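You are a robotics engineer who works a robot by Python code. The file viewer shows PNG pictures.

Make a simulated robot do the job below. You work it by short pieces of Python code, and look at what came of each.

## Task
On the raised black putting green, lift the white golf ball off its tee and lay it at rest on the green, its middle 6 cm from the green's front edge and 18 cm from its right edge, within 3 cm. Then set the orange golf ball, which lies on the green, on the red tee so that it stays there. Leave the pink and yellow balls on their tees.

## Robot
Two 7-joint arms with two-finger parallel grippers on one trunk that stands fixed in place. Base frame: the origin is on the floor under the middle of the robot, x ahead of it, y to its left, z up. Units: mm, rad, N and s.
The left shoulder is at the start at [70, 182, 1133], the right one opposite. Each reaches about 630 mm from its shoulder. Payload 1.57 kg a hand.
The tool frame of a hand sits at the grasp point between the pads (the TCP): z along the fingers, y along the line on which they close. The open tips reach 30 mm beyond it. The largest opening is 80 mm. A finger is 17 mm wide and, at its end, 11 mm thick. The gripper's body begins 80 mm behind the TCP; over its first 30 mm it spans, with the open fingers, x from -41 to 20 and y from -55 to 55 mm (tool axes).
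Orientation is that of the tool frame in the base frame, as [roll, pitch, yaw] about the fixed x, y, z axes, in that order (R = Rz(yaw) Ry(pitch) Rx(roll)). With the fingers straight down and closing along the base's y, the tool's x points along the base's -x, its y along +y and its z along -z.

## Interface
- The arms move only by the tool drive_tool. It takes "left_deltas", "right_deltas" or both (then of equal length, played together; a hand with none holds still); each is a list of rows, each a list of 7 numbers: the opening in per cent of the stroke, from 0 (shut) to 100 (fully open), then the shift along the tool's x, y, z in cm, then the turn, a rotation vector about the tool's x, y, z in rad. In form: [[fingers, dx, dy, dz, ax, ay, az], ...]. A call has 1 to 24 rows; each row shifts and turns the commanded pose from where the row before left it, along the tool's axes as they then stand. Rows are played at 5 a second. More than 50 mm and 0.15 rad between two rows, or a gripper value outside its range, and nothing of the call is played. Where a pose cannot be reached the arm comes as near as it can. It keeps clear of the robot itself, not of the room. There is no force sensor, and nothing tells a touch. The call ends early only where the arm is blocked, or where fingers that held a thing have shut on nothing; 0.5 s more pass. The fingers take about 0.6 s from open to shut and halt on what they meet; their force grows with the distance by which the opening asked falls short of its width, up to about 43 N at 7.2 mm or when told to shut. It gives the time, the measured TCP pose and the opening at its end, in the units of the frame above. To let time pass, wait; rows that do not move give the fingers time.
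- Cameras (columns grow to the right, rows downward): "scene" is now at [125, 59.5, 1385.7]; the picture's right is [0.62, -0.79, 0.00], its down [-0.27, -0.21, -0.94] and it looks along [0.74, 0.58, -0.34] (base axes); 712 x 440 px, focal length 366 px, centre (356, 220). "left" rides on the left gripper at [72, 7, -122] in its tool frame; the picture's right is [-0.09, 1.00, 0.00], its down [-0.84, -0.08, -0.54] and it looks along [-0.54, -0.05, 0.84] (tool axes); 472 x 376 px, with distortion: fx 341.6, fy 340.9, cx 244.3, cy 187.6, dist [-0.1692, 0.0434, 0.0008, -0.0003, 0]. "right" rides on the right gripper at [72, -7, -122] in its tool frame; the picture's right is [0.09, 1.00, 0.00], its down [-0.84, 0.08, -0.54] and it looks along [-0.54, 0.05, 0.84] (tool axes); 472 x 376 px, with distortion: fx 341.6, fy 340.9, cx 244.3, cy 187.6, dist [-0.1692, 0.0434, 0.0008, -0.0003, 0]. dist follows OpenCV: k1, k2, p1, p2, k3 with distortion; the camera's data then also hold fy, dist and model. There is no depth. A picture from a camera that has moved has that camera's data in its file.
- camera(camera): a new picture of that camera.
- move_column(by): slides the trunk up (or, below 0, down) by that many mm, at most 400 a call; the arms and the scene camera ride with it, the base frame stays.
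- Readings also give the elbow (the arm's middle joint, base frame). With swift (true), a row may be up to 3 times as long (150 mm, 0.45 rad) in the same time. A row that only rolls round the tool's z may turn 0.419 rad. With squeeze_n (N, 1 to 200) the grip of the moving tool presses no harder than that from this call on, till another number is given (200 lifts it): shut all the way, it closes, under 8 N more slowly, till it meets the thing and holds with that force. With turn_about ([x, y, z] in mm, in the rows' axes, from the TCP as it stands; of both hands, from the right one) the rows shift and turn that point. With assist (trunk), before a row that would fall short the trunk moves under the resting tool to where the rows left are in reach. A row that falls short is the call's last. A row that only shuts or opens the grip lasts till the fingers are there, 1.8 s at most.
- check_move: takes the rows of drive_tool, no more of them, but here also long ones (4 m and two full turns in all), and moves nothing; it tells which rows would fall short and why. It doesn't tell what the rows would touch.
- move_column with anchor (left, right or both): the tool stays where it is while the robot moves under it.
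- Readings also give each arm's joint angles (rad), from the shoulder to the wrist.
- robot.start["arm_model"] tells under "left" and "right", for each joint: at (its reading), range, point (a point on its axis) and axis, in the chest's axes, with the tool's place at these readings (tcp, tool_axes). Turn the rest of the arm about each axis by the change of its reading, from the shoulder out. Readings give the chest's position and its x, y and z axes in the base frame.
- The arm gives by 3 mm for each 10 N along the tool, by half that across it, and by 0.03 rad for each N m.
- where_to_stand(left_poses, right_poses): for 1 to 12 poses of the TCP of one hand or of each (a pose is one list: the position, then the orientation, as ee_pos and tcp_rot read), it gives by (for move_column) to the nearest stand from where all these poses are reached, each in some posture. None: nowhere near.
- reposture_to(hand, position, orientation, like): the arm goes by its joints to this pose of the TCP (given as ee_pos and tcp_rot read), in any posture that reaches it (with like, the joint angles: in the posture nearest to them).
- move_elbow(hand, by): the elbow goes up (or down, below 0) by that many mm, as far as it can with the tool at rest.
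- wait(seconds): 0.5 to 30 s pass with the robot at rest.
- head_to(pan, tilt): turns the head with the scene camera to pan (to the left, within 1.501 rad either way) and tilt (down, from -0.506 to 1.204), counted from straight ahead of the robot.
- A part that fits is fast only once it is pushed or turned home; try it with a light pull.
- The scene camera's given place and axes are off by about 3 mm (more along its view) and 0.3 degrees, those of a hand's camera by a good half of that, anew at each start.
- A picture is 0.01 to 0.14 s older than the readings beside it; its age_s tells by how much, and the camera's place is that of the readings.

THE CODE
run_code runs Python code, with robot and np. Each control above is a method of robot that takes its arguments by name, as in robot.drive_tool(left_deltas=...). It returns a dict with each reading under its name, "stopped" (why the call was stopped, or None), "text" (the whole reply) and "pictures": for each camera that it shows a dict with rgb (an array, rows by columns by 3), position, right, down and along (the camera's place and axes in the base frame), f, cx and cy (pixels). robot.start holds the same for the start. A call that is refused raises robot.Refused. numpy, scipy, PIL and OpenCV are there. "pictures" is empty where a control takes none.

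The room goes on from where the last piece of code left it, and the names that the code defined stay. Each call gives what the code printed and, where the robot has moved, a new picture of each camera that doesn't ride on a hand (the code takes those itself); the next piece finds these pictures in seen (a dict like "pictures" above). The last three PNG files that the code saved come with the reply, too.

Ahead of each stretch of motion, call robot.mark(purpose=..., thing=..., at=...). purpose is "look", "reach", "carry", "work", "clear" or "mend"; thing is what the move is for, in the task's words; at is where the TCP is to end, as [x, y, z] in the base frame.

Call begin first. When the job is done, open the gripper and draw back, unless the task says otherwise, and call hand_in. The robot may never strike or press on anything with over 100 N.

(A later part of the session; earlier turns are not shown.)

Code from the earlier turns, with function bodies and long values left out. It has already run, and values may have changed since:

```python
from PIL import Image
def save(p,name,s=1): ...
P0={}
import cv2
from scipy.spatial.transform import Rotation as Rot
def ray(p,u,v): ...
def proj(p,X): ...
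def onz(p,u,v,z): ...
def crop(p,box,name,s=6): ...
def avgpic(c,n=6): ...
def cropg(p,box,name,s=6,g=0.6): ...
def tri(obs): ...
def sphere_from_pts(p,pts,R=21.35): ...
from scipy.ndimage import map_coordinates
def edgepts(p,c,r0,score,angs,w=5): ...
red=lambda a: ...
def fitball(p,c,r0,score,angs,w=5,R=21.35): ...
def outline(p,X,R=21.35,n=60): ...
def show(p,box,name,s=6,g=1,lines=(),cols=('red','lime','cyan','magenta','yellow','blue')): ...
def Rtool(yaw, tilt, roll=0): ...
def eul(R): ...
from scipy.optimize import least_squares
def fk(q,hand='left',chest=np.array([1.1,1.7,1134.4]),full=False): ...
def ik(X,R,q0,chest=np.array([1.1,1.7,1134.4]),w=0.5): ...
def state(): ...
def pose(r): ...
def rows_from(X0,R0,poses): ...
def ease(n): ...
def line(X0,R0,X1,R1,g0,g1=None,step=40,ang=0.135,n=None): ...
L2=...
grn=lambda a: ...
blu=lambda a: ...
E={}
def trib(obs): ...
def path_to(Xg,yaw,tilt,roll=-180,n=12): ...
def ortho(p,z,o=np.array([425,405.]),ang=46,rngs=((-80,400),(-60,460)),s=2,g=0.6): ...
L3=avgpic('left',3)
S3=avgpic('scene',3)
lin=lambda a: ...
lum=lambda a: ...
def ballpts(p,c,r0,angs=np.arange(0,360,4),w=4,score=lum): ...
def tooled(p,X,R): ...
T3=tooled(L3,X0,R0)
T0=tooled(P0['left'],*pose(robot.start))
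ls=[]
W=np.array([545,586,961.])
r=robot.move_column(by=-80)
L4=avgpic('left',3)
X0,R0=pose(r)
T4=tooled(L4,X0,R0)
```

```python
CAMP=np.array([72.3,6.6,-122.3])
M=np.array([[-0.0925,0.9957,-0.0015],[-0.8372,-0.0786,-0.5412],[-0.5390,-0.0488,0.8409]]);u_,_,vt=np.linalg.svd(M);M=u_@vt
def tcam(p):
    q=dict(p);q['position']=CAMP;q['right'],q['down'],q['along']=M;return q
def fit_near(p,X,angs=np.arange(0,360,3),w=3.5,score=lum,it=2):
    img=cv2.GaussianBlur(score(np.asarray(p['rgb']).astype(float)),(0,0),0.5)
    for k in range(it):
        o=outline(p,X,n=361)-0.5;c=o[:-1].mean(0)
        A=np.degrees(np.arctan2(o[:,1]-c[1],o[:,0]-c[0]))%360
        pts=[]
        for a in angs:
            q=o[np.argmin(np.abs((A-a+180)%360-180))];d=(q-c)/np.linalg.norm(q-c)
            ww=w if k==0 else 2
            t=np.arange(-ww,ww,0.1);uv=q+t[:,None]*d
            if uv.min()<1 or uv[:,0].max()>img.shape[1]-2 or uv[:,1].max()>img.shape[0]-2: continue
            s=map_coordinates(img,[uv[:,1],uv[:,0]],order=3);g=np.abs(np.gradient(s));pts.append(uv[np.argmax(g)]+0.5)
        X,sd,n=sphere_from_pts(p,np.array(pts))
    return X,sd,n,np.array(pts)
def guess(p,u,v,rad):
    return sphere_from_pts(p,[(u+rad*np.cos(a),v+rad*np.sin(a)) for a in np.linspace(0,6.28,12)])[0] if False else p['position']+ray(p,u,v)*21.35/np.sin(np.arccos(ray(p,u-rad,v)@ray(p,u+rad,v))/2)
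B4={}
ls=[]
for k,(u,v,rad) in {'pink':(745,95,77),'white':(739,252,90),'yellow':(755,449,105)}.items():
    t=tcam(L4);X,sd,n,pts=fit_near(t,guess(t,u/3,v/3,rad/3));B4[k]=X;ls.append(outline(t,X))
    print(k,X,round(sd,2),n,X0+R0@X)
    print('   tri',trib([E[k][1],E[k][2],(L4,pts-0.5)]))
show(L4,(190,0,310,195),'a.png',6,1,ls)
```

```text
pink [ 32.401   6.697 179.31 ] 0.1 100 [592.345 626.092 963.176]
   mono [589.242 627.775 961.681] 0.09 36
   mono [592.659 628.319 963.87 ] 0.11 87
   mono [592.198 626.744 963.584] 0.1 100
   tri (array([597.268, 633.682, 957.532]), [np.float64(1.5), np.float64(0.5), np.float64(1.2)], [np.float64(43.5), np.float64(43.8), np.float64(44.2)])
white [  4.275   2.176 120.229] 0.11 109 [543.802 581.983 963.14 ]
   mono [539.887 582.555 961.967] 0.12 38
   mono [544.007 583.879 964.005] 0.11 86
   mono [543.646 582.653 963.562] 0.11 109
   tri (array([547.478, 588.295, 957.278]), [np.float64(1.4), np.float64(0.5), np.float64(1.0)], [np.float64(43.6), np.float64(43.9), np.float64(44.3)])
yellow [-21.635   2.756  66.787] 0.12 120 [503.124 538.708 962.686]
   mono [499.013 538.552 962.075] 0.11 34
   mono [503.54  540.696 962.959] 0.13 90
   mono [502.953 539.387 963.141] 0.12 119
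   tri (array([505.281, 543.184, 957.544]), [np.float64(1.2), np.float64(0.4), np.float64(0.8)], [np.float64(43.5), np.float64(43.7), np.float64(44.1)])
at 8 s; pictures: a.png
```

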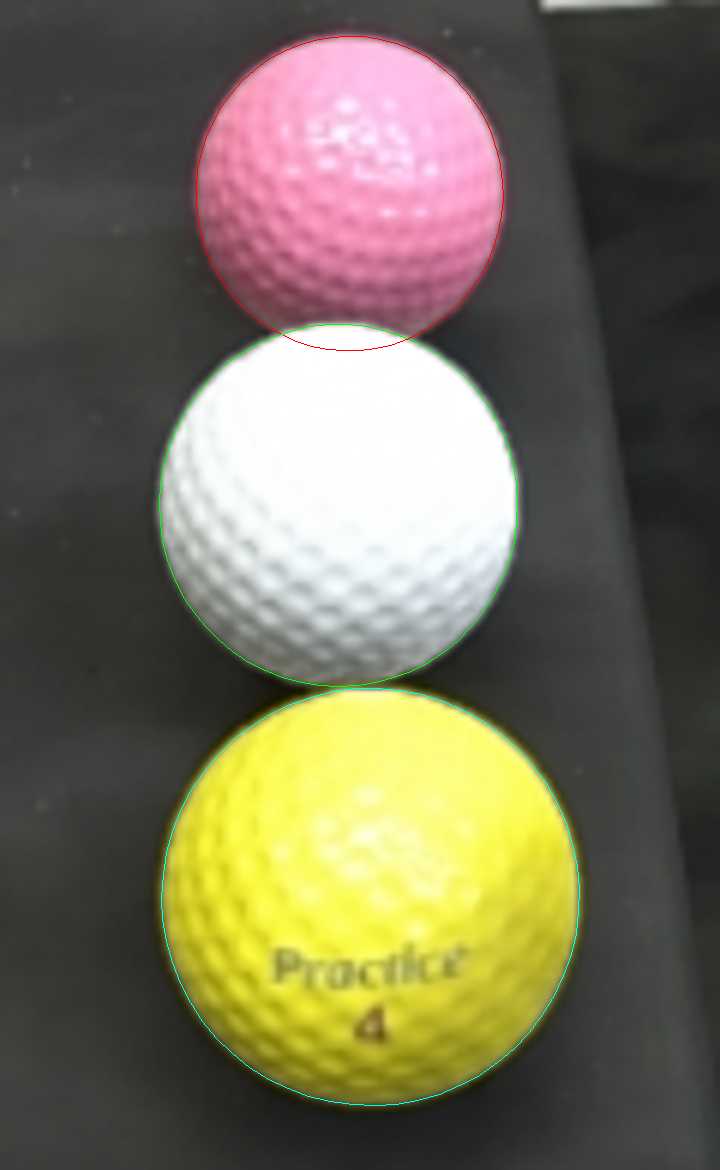

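```python
views={'L2':(L2,np.array([303.4,338.2,1111.7]),[-3.141,0.437,-2.299]),'L3':(L3,np.array([466.0,504.0,1091.4]),[3.138,-1.126,0.814]),'L4':(L4,np.array([465.8,503.8,1010.9]),[3.14,-1.127,0.808])}
def fused(p,X,e):
    R1=Rot.from_euler('xyz',e).as_matrix();C=np.array([p['right'],p['down'],p['along']]).T
    R2=Rot.from_matrix(C@M).as_matrix();R=Rot.from_matrix([R1,R2]).mean().as_matrix()
    return (np.array(X)+p['position']-R@CAMP)/2,R
VP={k:fused(*v) for k,v in views.items()}
obs=[]
for k in ['pink','white','yellow','orange']:
    for vn,i in (('L2',1),('L3',2)):
        obs.append((vn,k,sphere_from_pts(tcam(views[vn][0]),E[k][i][1]+0.5)[0]))
    if k in B4: obs.append(('L4',k,B4[k]))
fing=[((8.5,-40.15,30),(159.7,133.3)),((-8.5,-40.15,30),(166.8,162.5)),((8.5,40.15,30),(329.2,118.3)),((-8.5,40.15,30),(328,150))]
def BA(obs,VP,usef=False):
    names=sorted({o[1] for o in obs});vn=list(VP)
    x0=np.r_[np.zeros(8),np.concatenate([[VP[o[0]][0]+VP[o[0]][1]@o[2] for o in obs if o[1]==n][0] for n in names]),np.zeros(6*len(vn))]
    def f(x):
        dp=M.T@x[:3];dR=Rot.from_rotvec(x[3:6]).as_matrix();sc=x[6];eb=x[7]
        res=[x[:3]/[1.7,1.7,3],x[3:6]/0.003,[sc/0.005,eb/0.2]]
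        P=dict(zip(names,x[8:8+3*len(names)].reshape(-1,3)));V=dict(zip(vn,x[8+3*len(names):].reshape(-1,6)))
        for v in vn: res+= [V[v][:3]/0.6,V[v][3:]/0.0015]
        for v,n,B in obs:
            X,R=VP[v];X=X+V[v][:3];R=R@Rot.from_rotvec(V[v][3:]).as_matrix()
            d=dR.T@(R.T@(P[n]-X)-CAMP-dp);m=B-CAMP
            res+=[(d/np.linalg.norm(d)-m/np.linalg.norm(m))*341/0.3,[(341*21.35*((1+sc)/np.linalg.norm(d)-1/np.linalg.norm(m))+eb)/0.12]]
        if usef:
            for P_,uv in fing:
                d=dR.T@(np.array(P_)-CAMP-dp);res+=[(d/np.linalg.norm(d)-ray(tcam(L4),*uv))*341/1.5]
        return np.concatenate(res)
    s=least_squares(f,x0);cov=np.linalg.inv(s.jac.T@s.jac)
    print('cost',round(2*s.cost,1),'mount',s.x[:8],'sd',np.sqrt(np.diag(cov))[:8])
    P=dict(zip(names,s.x[8:8+3*len(names)].reshape(-1,3)));print(P)
    return s.x,P
for uf in (False,True):
    xb,PB=BA(obs,VP,uf)
    X,R=VP['L4'];print('white in tool',R.T@(PB['white']-X))
```

```text
cost 5.4 mount [-0.353  0.964  0.719  0.002 -0.002  0.001  0.003  0.062] sd [0.837 0.998 2.829 0.002 0.002 0.003 0.005 0.089]
{'orange': array([323.086, 677.793, 950.822]), 'pink': array([592.096, 628.483, 961.2  ]), 'white': array([543.305, 583.895, 961.231]), 'yellow': array([502.427, 540.16 , 960.937])}
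white in tool [  2.713   0.807 121.9  ]
cost 7.5 mount [-0.149  0.862  3.225  0.002 -0.001  0.001  0.002  0.053] sd [0.518 0.52  1.355 0.002 0.002 0.003 0.004 0.088]
{'orange': array([324.267, 678.617, 949.205]), 'pink': array([593.024, 629.452, 959.51 ]), 'white': array([544.261, 584.878, 959.539]), 'yellow': array([503.418, 541.17 , 959.242])}
white in tool [  1.774   0.815 123.865]
at 8 s; pictures: none, as the robot has not moved
```

```python
DP=M.T@xb[:3];DR=Rot.from_rotvec(xb[3:6]).as_matrix()
def corr(B):
    m=B-CAMP;L=np.linalg.norm(m);Lt=(1+xb[6])/(1/L-xb[7]/(341*21.35))
    return CAMP+DP+DR@(m/L*Lt)
W=PB['white'].copy();Rg=Rtool(46.3,66.5,-180)
HOLD=np.array([-1.0,0,17.])
Xg=W-Rg@HOLD
X0,R0=VP['L4']
rv=Rot.from_matrix(Rg@R0.T).as_rotvec()
ps=[(100-25*s,X0+(Xg-X0)*s,Rot.from_rotvec(rv*s).as_matrix()@R0) for s in [0.12,0.35,0.58,0.77,0.9,0.97,1]]
rows=rows_from(X0,R0,ps)
c=robot.check_move(left_deltas=rows)['text'];print(c,Xg)
def look(r,n=3):
    p=avgpic('left',n);X,R=fused(p,r['left_ee_pos'],r['left_tcp_rot']);return p,X,R
if 'every row' in c:
    robot.mark(purpose='reach',thing='white golf ball',at=Xg.round().tolist())
    r=robot.drive_tool(left_deltas=rows);print(r['text'])
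    L5,X0,R0=look(r);VP['L5']=(X0,R0);t=tcam(L5);ls=[];B5={}
    for k,angs in [('pink',np.arange(0,360,3)),('white',np.arange(0,360,3)),('yellow',np.arange(180,360,3))]:
        X,sd,n,pts=fit_near(t,R0.T@(PB[k]-X0)-DP,angs,w=7,it=3);B5[k]=X;ls.append(outline(t,X))
        print(k,X,corr(X),round(sd,2),n,X0+R0@corr(X))
    show(L5,(0,0,472,376),'a.png',3,0.8,ls)
```

```text
every row is in reach [533.766 573.896 967.235]
time_s: 10.9
left_ee_pos: [533.4, 573.5, 967.5]
left_tcp_rot: [3.139, -1.166, 0.81]
left_gripper_width: 59.1
left_joint angles: [1.518, 0.965, -1.454, 0.654, -2.464, 0.641, 0.916]
left_elbow: [214.5, 348.3, 1050.6]
right_ee_pos: [227.6, 13.5, 1129.3]
right_tcp_rot: [3.141, -0.003, -3.141]
right_gripper_width: 80.0
right_joint angles: [2.564, 0.003, -1.431, 1.133, -0.641, 2.007, -1.712]
right_elbow: [186.8, -160.1, 1239.2]
left joints allow a turn about the tool's z of: [4.189, -2.443]
trunk travel left (down, up): [-691.0, 249.0]
chest position: [2.8, 0.8, 1053.3]
chest axes: [[1.0, 0.0, -0.0024], [0.0, 1.0, -0.0023], [0.0024, 0.0023, 1.0]]
head pan, tilt: [0.667, 0.351]
pink [27.678  5.026 74.584] [24.89   4.147 77.552] 0.12 113 [592.619 628.646 959.889]
white [ 1.721  0.509 14.368] [-1.089 -0.257 17.021] 0.12 115 [543.901 584.094 959.914]
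yellow [-22.046   1.107 -40.422] [-24.872   0.46  -37.999] 0.11 60 [502.984 540.286 959.79 ]
at 11 s; pictures: scene, a.png
```

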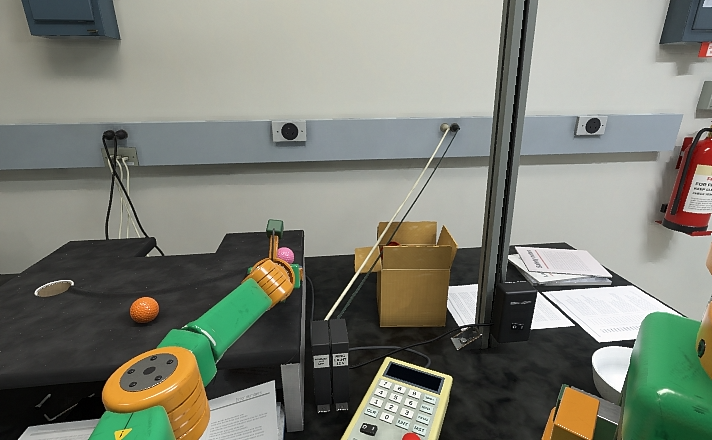

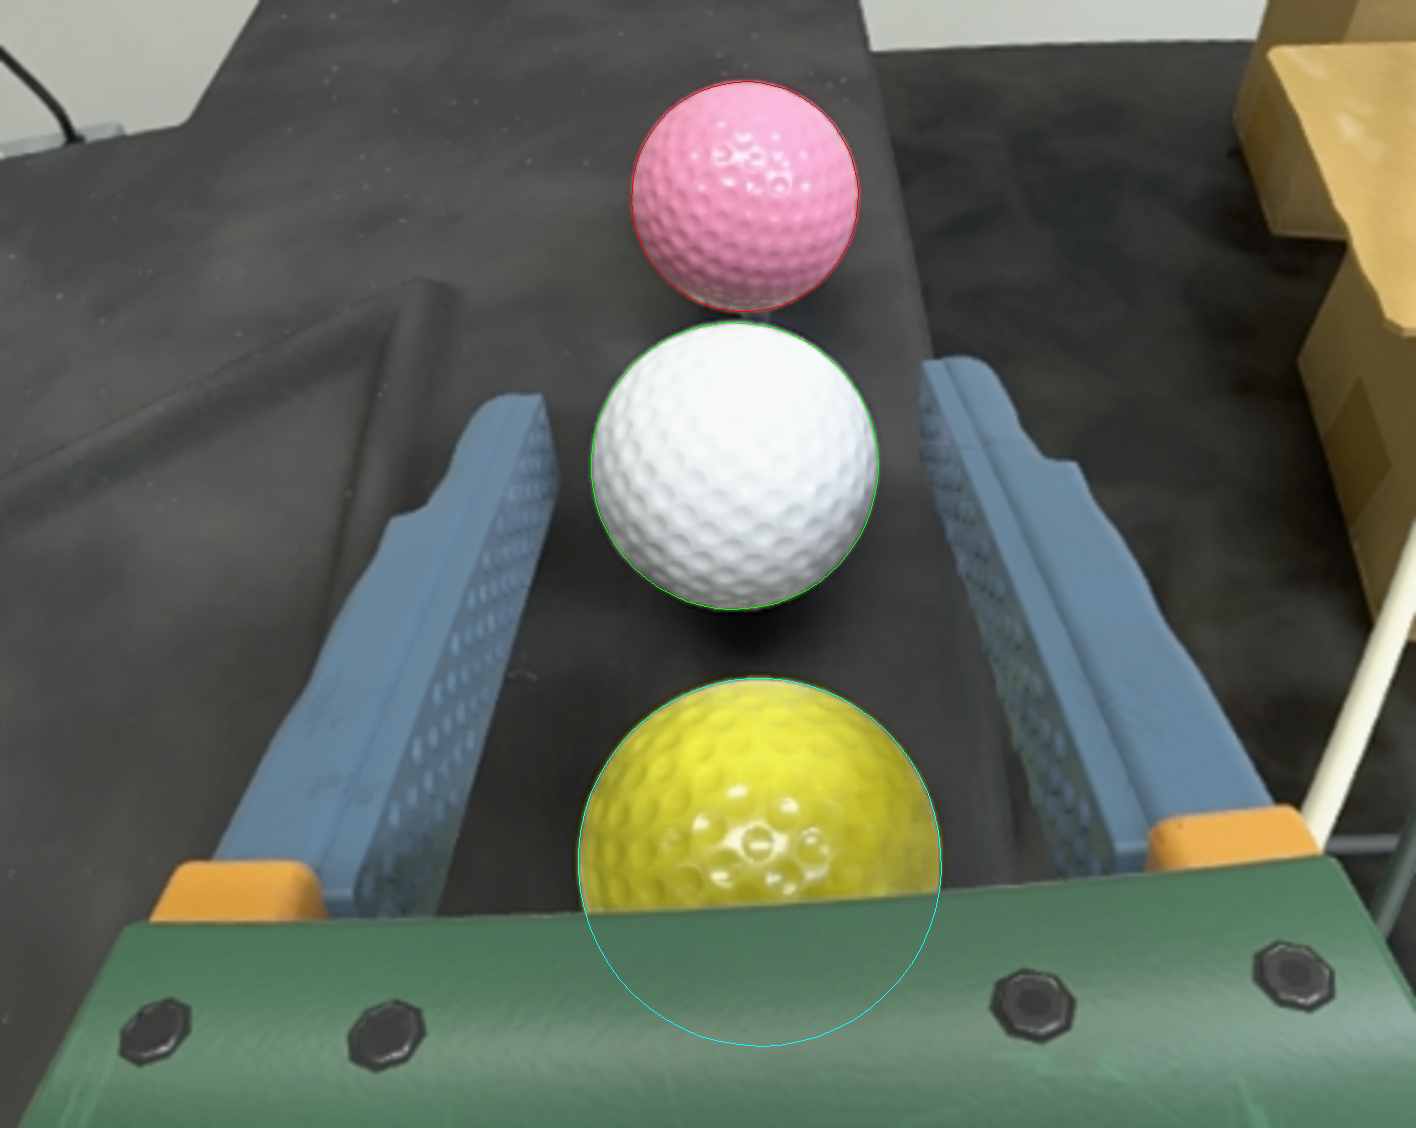

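```python
r5=r;GX,GR=X0.copy(),R0.copy()
r=robot.drive_tool(left_deltas=[[42,0,0,0,0,0,0]],squeeze_n=12);print(r['text'])
L6,X0,R0=look(r);t=tcam(L6);ls=[];B6={}
for k,angs in [('pink',np.arange(0,360,3)),('white',np.r_[np.arange(40,135,3),np.arange(215,320,3)]),('yellow',np.arange(200,330,3))]:
    X,sd,n,pts=fit_near(t,B5[k],angs,w=5,it=3);B6[k]=X;ls.append(outline(t,X))
    print(k,X,corr(X),round(sd,2),n,X0+R0@corr(X))
show(L6,(0,0,472,376),'a.png',3,0.8,ls)
```

```text
time_s: 12.5
left_ee_pos: [535.1, 575.3, 968.2]
left_tcp_rot: [-3.136, -1.165, 0.8]
left_gripper_width: 41.2
left_joint angles: [1.522, 0.955, -1.454, 0.635, -2.456, 0.635, 0.899]
left_elbow: [212.6, 348.3, 1048.9]
right_ee_pos: [227.7, 13.4, 1129.3]
right_tcp_rot: [3.141, -0.003, -3.141]
right_gripper_width: 80.0
right_joint angles: [2.564, 0.003, -1.431, 1.134, -0.641, 2.007, -1.712]
right_elbow: [184.9, -160.6, 1238.4]
left joints allow a turn about the tool's z of: [4.189, -2.443]
trunk travel left (down, up): [-691.0, 249.0]
chest position: [2.7, 3.6, 1053.0]
chest axes: [[1.0, 0.0, -0.0025], [0.0, 1.0, -0.0022], [0.0025, 0.0022, 1.0]]
head pan, tilt: [0.667, 0.351]
pink [27.399  4.941 74.517] [24.61   4.062 77.485] 0.12 111 [593.584 630.382 960.071]
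white [ 1.546  0.56  14.044] [-1.263 -0.205 16.696] 0.11 65 [544.738 585.695 960.384]
yellow [-22.476   1.088 -40.54 ] [-25.305   0.441 -38.117] 0.1 44 [503.738 542.086 960.004]
at 13 s; pictures: scene, a.png
```

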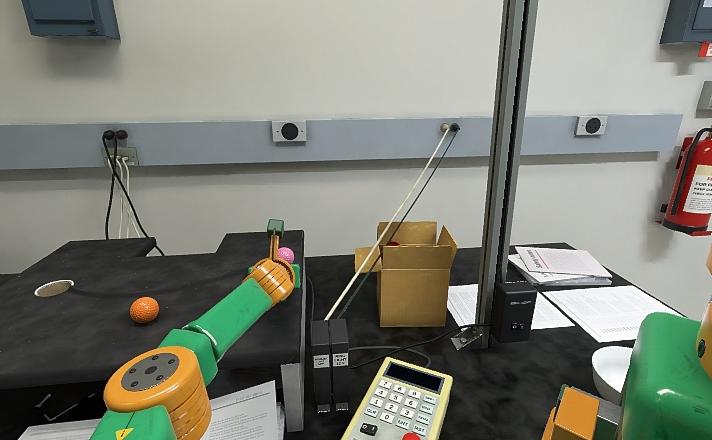

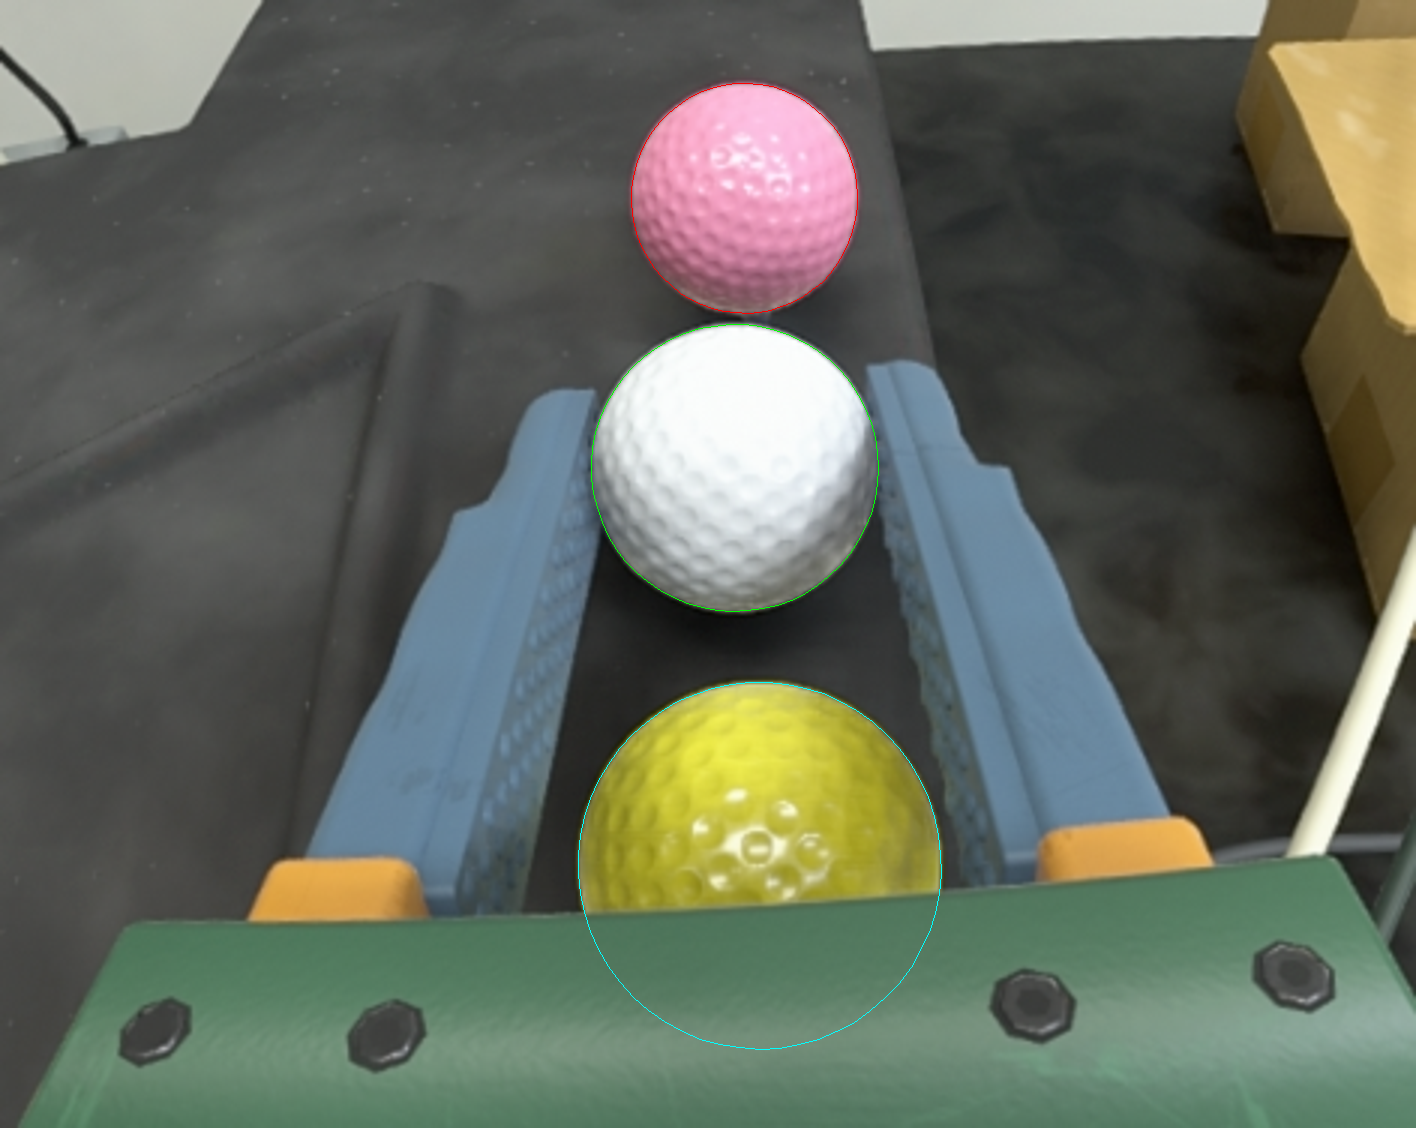

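```python
VP['L6']=(X0,R0)
for k in B5: obs.append(('L5',k,B5[k]))
for k in ['pink','yellow']: obs.append(('L6',k,B6[k]))
xb2,PB2=BA(obs,VP,True)
def wcam(p,X,R):
    q=dict(p);q['position']=X+R@(CAMP+DP);q['right'],q['down'],q['along']=(R@DR@M.T).T;return q
C2,C3,C4=[wcam(p,*VP[k]) for p,k in ((L2,'L2'),(L3,'L3'),(L4,'L4'))]
C5=wcam(L5,*VP['L5'])
# height of the green by texture correlation
def hp(p,z,rg):
    a=ortho(p,z,rngs=rg,s=1,g=1).astype(float).mean(-1);return cv2.GaussianBlur(a,(0,0),1.5)-cv2.GaussianBlur(a,(0,0),8)
for nm,pa,pb,rg in [('23a',C2,C3,((95,200),(70,135))),('23b',C2,C3,((280,380),(70,200))),('34',C3,C4,((280,380),(70,250))),('24',C2,C4,((95,200),(70,100))),('35',C3,C5,((280,380),(70,200)))]:
    zs=np.arange(916,941,1.);cc=[np.corrcoef(hp(pa,z,rg).ravel(),hp(pb,z,rg).ravel())[0,1] for z in zs]
    print(nm,zs[np.argmax(cc)],round(max(cc),2))
S6=avgpic('scene',4)
Image.fromarray(ortho(C2,928)).save('a.png');Image.fromarray(ortho(S6,928)).save('b.png')
print(proj(S6,PB['orange']),fit_near(S6,guess(S6,144.5,309.5,15),w=3)[:3])
```

```text
cost 13.6 mount [-0.108  0.971  3.273  0.003 -0.001  0.001  0.002  0.039] sd [0.494 0.496 1.351 0.002 0.002 0.002 0.004 0.075]
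{'orange': array([324.333, 678.467, 949.444]), 'pink': array([592.963, 629.373, 959.763]), 'white': array([544.199, 584.815, 959.794]), 'yellow': array([503.308, 541.071, 959.607])}
23a 928.0 0.93
23b 928.0 0.8
34 924.0 0.94
24 928.0 0.83
35 927.0 0.91
[[143.944 306.692]] (array([320.605, 667.113, 949.374]), np.float64(0.09324237682632393), np.int64(117))
at 13 s; pictures: a.png, b.png
```

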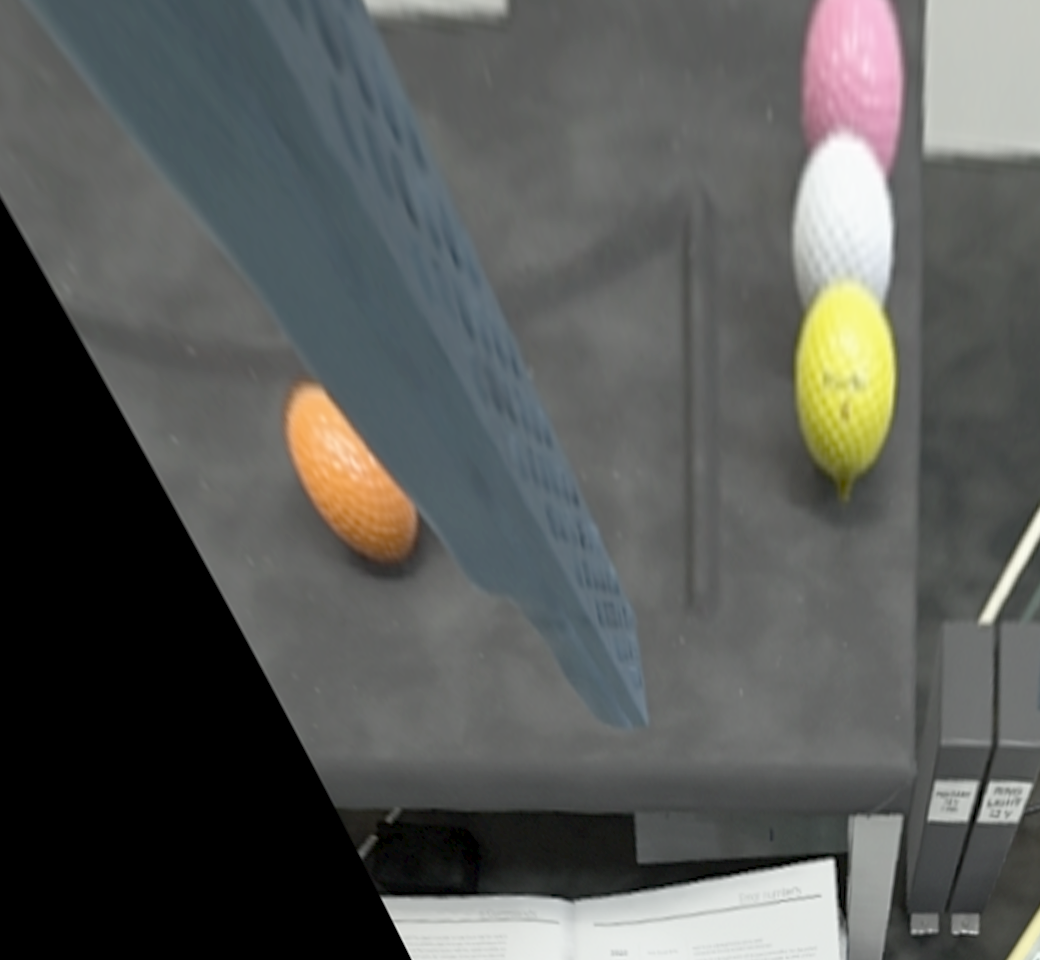

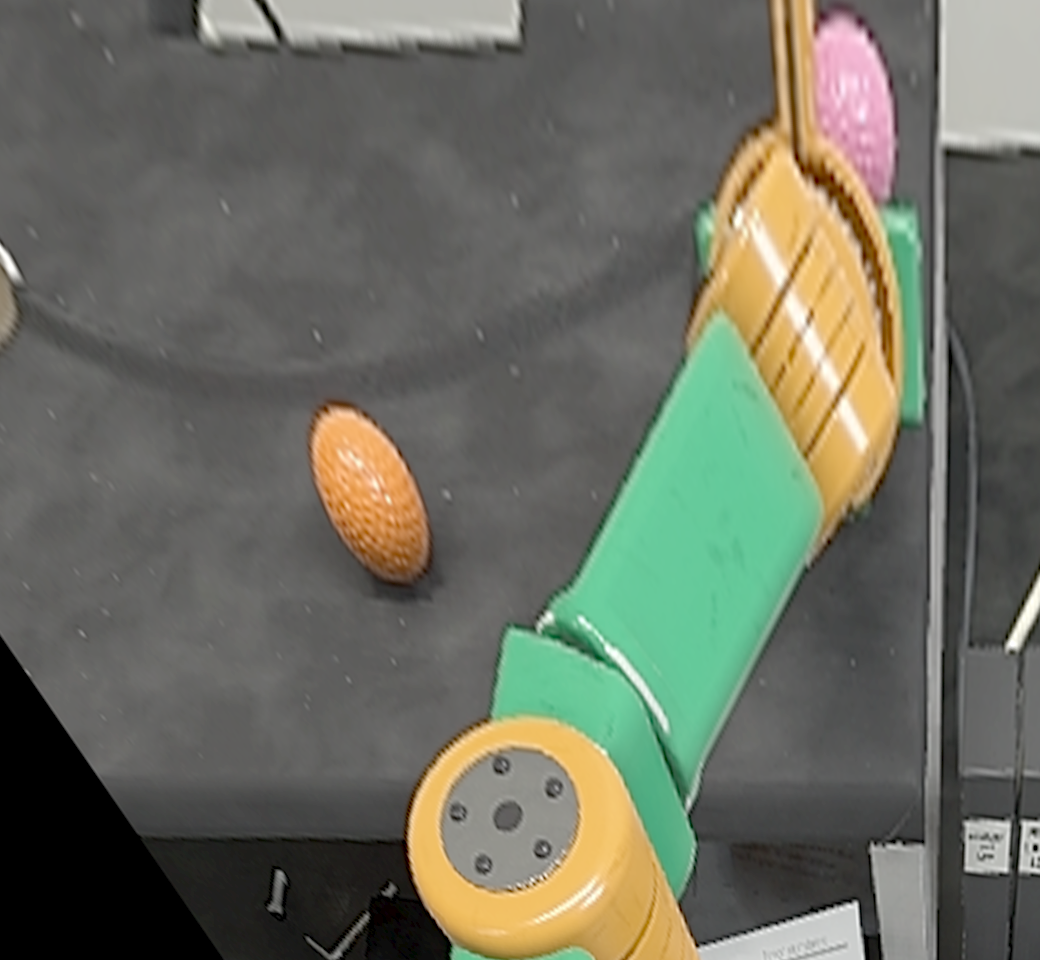

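```python
F=np.array([np.cos(np.radians(46)),np.sin(np.radians(46)),0]);Lf=np.array([-F[1],F[0],0]);O=np.array([425,405,0.])
TG=O+74*F+181.5*Lf+[0,0,949.6];print(TG)
def bez(P,t):
    P=[np.array(p,float) for p in P]
    while len(P)>1: P=[a+(b-a)*t for a,b in zip(P[:-1],P[1:])]
    return P[0]
def timed(P,v0,v1,vmax,acc):
    ts=np.linspace(0,1,600);pts=np.array([bez(P,t) for t in ts]);s=np.r_[0,np.cumsum(np.linalg.norm(np.diff(pts,axis=0),axis=1))]
    v=np.minimum(vmax,np.minimum(np.sqrt(v0**2+2*acc*s),np.sqrt(v1**2+2*acc*0.6*(s[-1]-s))))
    T=np.r_[0,np.cumsum(np.diff(s)/((v[1:]+v[:-1])/2))];n=int(np.ceil(T[-1]))
    return np.interp(np.linspace(0,T[-1],n+1)[1:],T,ts)
sm=lambda t,a,b:(lambda u:u*u*(3-2*u))(np.clip((t-a)/(b-a),0,1))
def boxd(p,lo,hi): return np.linalg.norm(np.maximum(0,np.maximum(np.array(lo)-p,p-np.array(hi))))
def clearance(X,R,w,ball,held=None):
    p=R.T@(ball-X);p2=p*[1,np.sign(p[1]) or 1,1]
    d=[boxd(p2,[-9,w/2,-60],[9,w/2+16,30]),boxd(p2,[-14,w/2,-80],[14,w/2+22,-55]),boxd(p,[-41,-56,-125],[20,56,-80])]
    if held is not None: d.append(np.linalg.norm(p-held)-21.35)
    return min(d)-21.35
HW=corr(B6['white']);W0=Xg+Rg@HW
P=[W0,W0+[0,0,60],W0+[-15,0,95],TG+[0,0,95],TG+[0,0,40],TG]
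ts=timed(P,3,1,42,9);ps=[]
for t_ in ts:
    s=sm(t_,0.15,0.85);R=Rtool(46.3+(57-46.3)*s,66.5+(50-66.5)*s,-180);ps.append((42,bez(P,t_)-R@HW,R))
for g,X,R in ps: print((X+R@HW).round(1),[round(clearance(X,R,41,PB[k],HW)) for k in ['yellow','pink','orange']],round(np.linalg.norm(X-R[:,2]*210-[71,183,1053])))
rows=rows_from(Xg,Rg,ps);print(len(rows),robot.check_move(left_deltas=rows)['text'])
Ro=Rtool(57,48,-180);Xo=PB['orange']-Ro@HW
print(robot.check_move(left_deltas=rows_from(Xg,Rg,ps[::2]+[(70,ps[-1][1]+[0,0,60],ps[-1][2]),(70,Xo-Ro[:,2]*50,Ro),(70,Xo,Ro),(70,Xo+[0,0,60],Ro),(70,Xg+[-5,-5,50],Rg),(70,Xg,Rg)]))['text'])
print(clearance(Xo,Ro,60,TG))
```

```text
[345.845 584.312 949.6  ]
[543.7 584.7 966.5] [9, 24, 149] 415
[542.2 584.7 981.7] [19, 29, 150] 414
[ 533.1  584.7 1003.4] [26, 44, 151] 409
[ 507.7  584.7 1022.2] [34, 72, 149] 396
[ 469.3  584.6 1030.2] [42, 103, 133] 379
[ 431.   584.5 1028.3] [51, 130, 103] 364
[ 398.7  584.4 1020.2] [68, 153, 80] 351
[ 373.4  584.4 1007.4] [84, 172, 64] 340
[356.5 584.3 991.2] [96, 184, 53] 330
[348.5 584.3 974.7] [100, 190, 44] 323
[346.2 584.3 961.5] [102, 192, 40] 319
[345.9 584.3 953.1] [102, 192, 39] 317
[345.8 584.3 949.6] [102, 192, 39] 317
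13 every row is in reach
every row is in reach
20.851679002921593
at 13 s; pictures: scene
```

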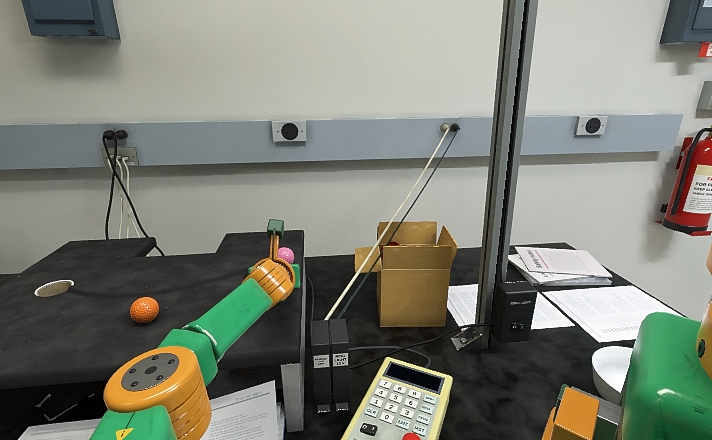

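```python
robot.mark(purpose='carry',thing='white golf ball',at=ps[-1][1].round().tolist())
r=robot.drive_tool(left_deltas=rows);print(r['text'])
CX,CR=ps[-1][1],ps[-1][2]
L7,X0,R0=look(r);VP['L7']=(X0,R0);t=tcam(L7);ls=[];B7={};print(CX,X0,Rot.from_matrix(R0@CR.T).as_rotvec())
HANG=np.r_[np.arange(40,135,3),np.arange(215,320,3)]
for k,g,angs in [('white',B6['white'],HANG),('orange',R0.T@(PB['orange']-X0)-DP,np.arange(0,360,3))]:
    X,sd,n,pts=fit_near(t,g,angs,w=6,it=3);B7[k]=X;ls.append(outline(t,X))
    print(k,X,corr(X),round(sd,2),n,X0+R0@corr(X))
show(L7,(0,0,472,376),'a.png',3,0.8,ls)
S7=avgpic('scene',3);cropg(S7,(60,220,340,400),'b.png',5,0.8)
```

```text
time_s: 15.3
left_ee_pos: [341.5, 575.5, 982.7]
left_tcp_rot: [-3.136, -0.886, 0.985]
left_gripper_width: 41.2
left_joint angles: [1.686, 1.717, -1.382, 1.656, -2.26, 1.312, 0.909]
left_elbow: [60.4, 401.3, 1058.4]
right_ee_pos: [227.8, 13.2, 1129.2]
right_tcp_rot: [3.141, -0.003, -3.141]
right_gripper_width: 80.0
right_joint angles: [2.56, 0.003, -1.433, 1.133, -0.644, 2.007, -1.716]
right_elbow: [184.9, -160.6, 1238.4]
left joints allow a turn about the tool's z of: [3.84, -2.094]
trunk travel left (down, up): [-691.0, 249.0]
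chest position: [1.3, 3.0, 1054.5]
chest axes: [[1.0, 0.0, -0.0016], [0.0, 1.0, -0.0023], [0.0016, 0.0023, 1.0]]
head pan, tilt: [0.667, 0.351]
stopped in row 12 (right hand): the arm was blocked (arm near the robot's body); the commanded pose is now the measured one
[339.493 574.155 961.3  ] [341.721 574.285 982.969] [ 0.013 -0.004 -0.006]
white [ 1.565  0.532 14.174] [-1.244 -0.234 16.826] 0.11 67 [348.212 584.663 971.356]
orange [ 25.527 -70.508  79.144] [ 22.768 -71.704  81.975] 0.12 120 [324.485 678.817 948.973]
at 15 s; pictures: scene, a.png, b.png
```

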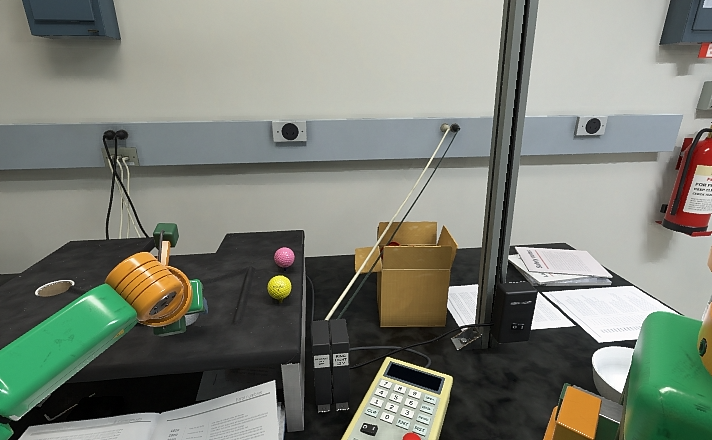

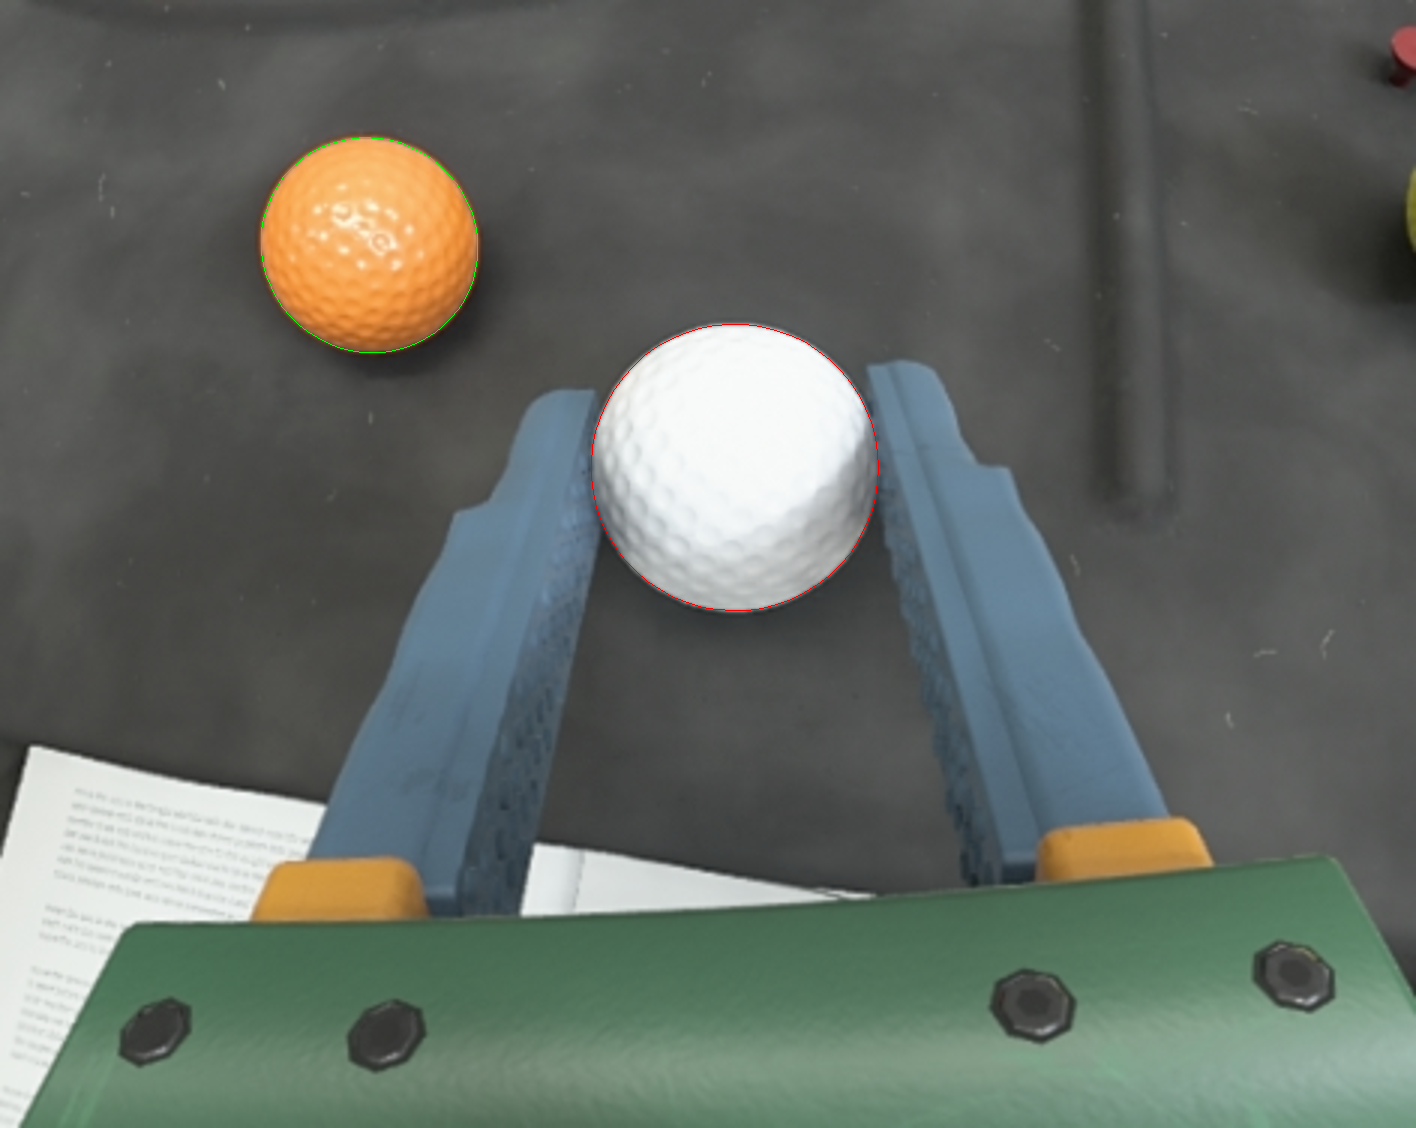

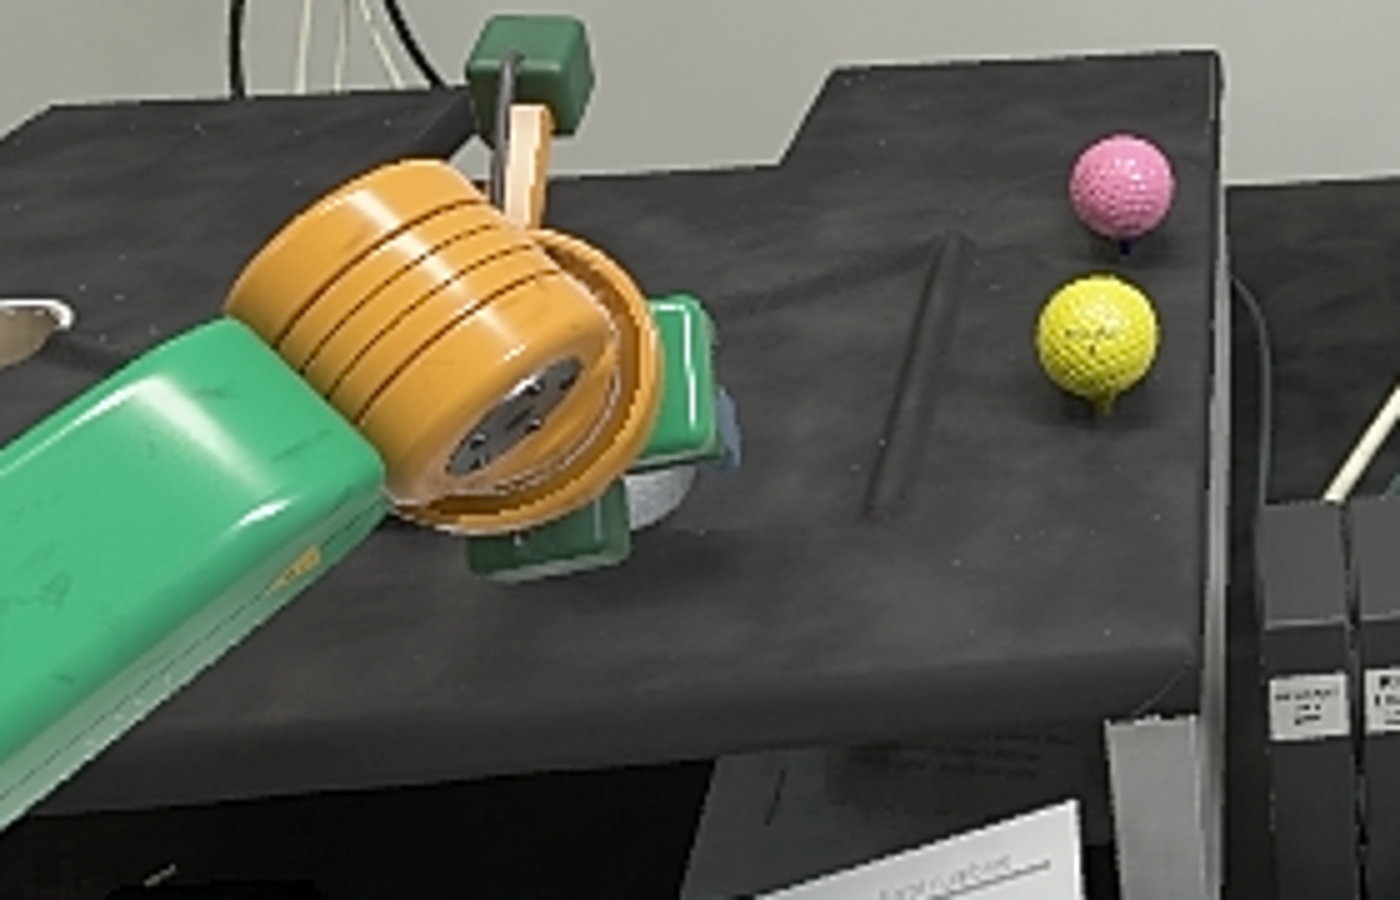

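```python
HW=corr(B7['white'])
TG[2]=949.3
Xp=TG-R0@HW
ps=[(42,X0+(Xp-X0)*s,R0) for s in [0.25,0.6,0.85,0.96,1]]
rows=rows_from(X0,R0,ps)
print(robot.check_move(left_deltas=rows)['text'])
print(robot.check_move(right_deltas=[[100,0,0,0,0,0,0]])['text'])
XR,RR=np.array(r['right_ee_pos']),Rot.from_euler('xyz',r['right_tcp_rot']).as_matrix()
for d in [(-10,0,0),(10,0,0),(0,10,0),(0,-10,0),(0,0,10),(0,0,-10),(-20,0,0),(0,20,0),(20,-20,-10)]:
    print(d,robot.check_move(right_deltas=rows_from(XR,RR,[(100,XR+d,RR)]))['text'])
```

```text
every row is in reach
every row is in reach
(-10, 0, 0) right hand would fall short: row 1 (row 1: the arm would meet the robot's body; short by 9.0 mm and 0.0 rad; the last pose is in reach with the trunk moved by 50.0 mm; with assist the robot looks for a place from which the rows are in reach)
(10, 0, 0) every row is in reach
(0, 10, 0) every row is in reach
(0, -10, 0) every row is in reach
(0, 0, 10) right hand would fall short: row 1 (row 1: the arm would meet the robot's body; short by 9.0 mm and 0.0 rad; the last pose is in reach with the trunk moved by 50.0 mm; with assist the robot looks for a place from which the rows are in reach)
(0, 0, -10) every row is in reach
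(-20, 0, 0) right hand would fall short: row 1 (row 1: the arm would meet the robot's body; short by 19.0 mm and 0.0 rad; another posture of the arm reaches the last pose; with assist the robot looks for a place from which the rows are in reach)
(0, 20, 0) every row is in reach
(20, -20, -10) every row is in reach
at 15 s; pictures: scene
```

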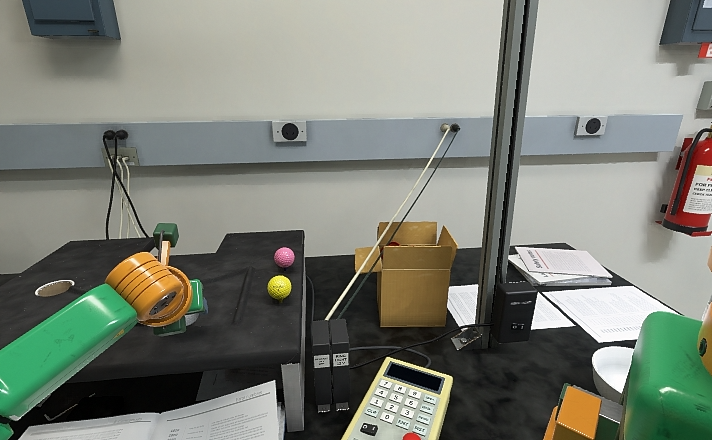

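```python
rr=rows_from(XR,RR,[(100,XR+np.array([22,0,-22.])*s,RR) for s in [0.25,0.6,0.85,0.96,1]])
c=robot.check_move(left_deltas=rows,right_deltas=rr)['text'];print(c)
if 'every row' in c:
    robot.mark(purpose='carry',thing='white golf ball',at=Xp.round().tolist())
    r=robot.drive_tool(left_deltas=rows,right_deltas=rr);print(r['text'])
    CX,CR=Xp.copy(),R0.copy()
    L8,X0,R0=look(r);VP['L8']=(X0,R0);t=tcam(L8);ls=[];B8={};print(CX,X0,Rot.from_matrix(R0@CR.T).as_rotvec())
    for k,g,angs in [('white',B6['white'],HANG),('orange',R0.T@(PB['orange']-X0)-DP,np.arange(0,360,3))]:
        X,sd,n,pts=fit_near(t,g,angs,w=6,it=3);B8[k]=X;ls.append(outline(t,X))
        print(k,X,corr(X),round(sd,2),n,X0+R0@corr(X))
    show(L8,(0,0,472,376),'a.png',3,0.8,ls)
```

```text
every row is in reach
time_s: 17.3
left_ee_pos: [338.7, 573.7, 961.3]
left_tcp_rot: [-3.136, -0.886, 0.985]
left_gripper_width: 41.2
left_joint angles: [1.641, 1.751, -1.442, 1.691, -2.278, 1.234, 0.981]
left_elbow: [52.0, 400.3, 1055.0]
right_ee_pos: [248.1, 13.8, 1108.1]
right_tcp_rot: [3.141, -0.003, -3.141]
right_gripper_width: 80.0
right_joint angles: [2.529, 0.033, -1.531, 1.203, -0.656, 1.915, -1.778]
right_elbow: [194.8, -171.4, 1235.1]
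left joints allow a turn about the tool's z of: [4.014, -2.094]
right joints allow a turn about the tool's z of: [5.236, -1.047]
trunk travel left (down, up): [-691.0, 249.0]
chest position: [1.3, 3.1, 1054.3]
chest axes: [[1.0, 0.0, -0.0016], [0.0, 1.0, -0.0025], [0.0016, 0.0025, 1.0]]
head pan, tilt: [0.667, 0.351]
[339.353 573.933 960.913] [338.692 573.327 960.753] [-0.001 -0.     0.   ]
white [ 1.55   0.531 14.234] [-1.26  -0.235 16.886] 0.09 67 [345.204 583.728 949.083]
orange [ 43.616 -69.318  66.575] [ 40.943 -70.459  69.352] 0.1 119 [323.491 678.562 948.71 ]
at 17 s; pictures: scene, a.png
```

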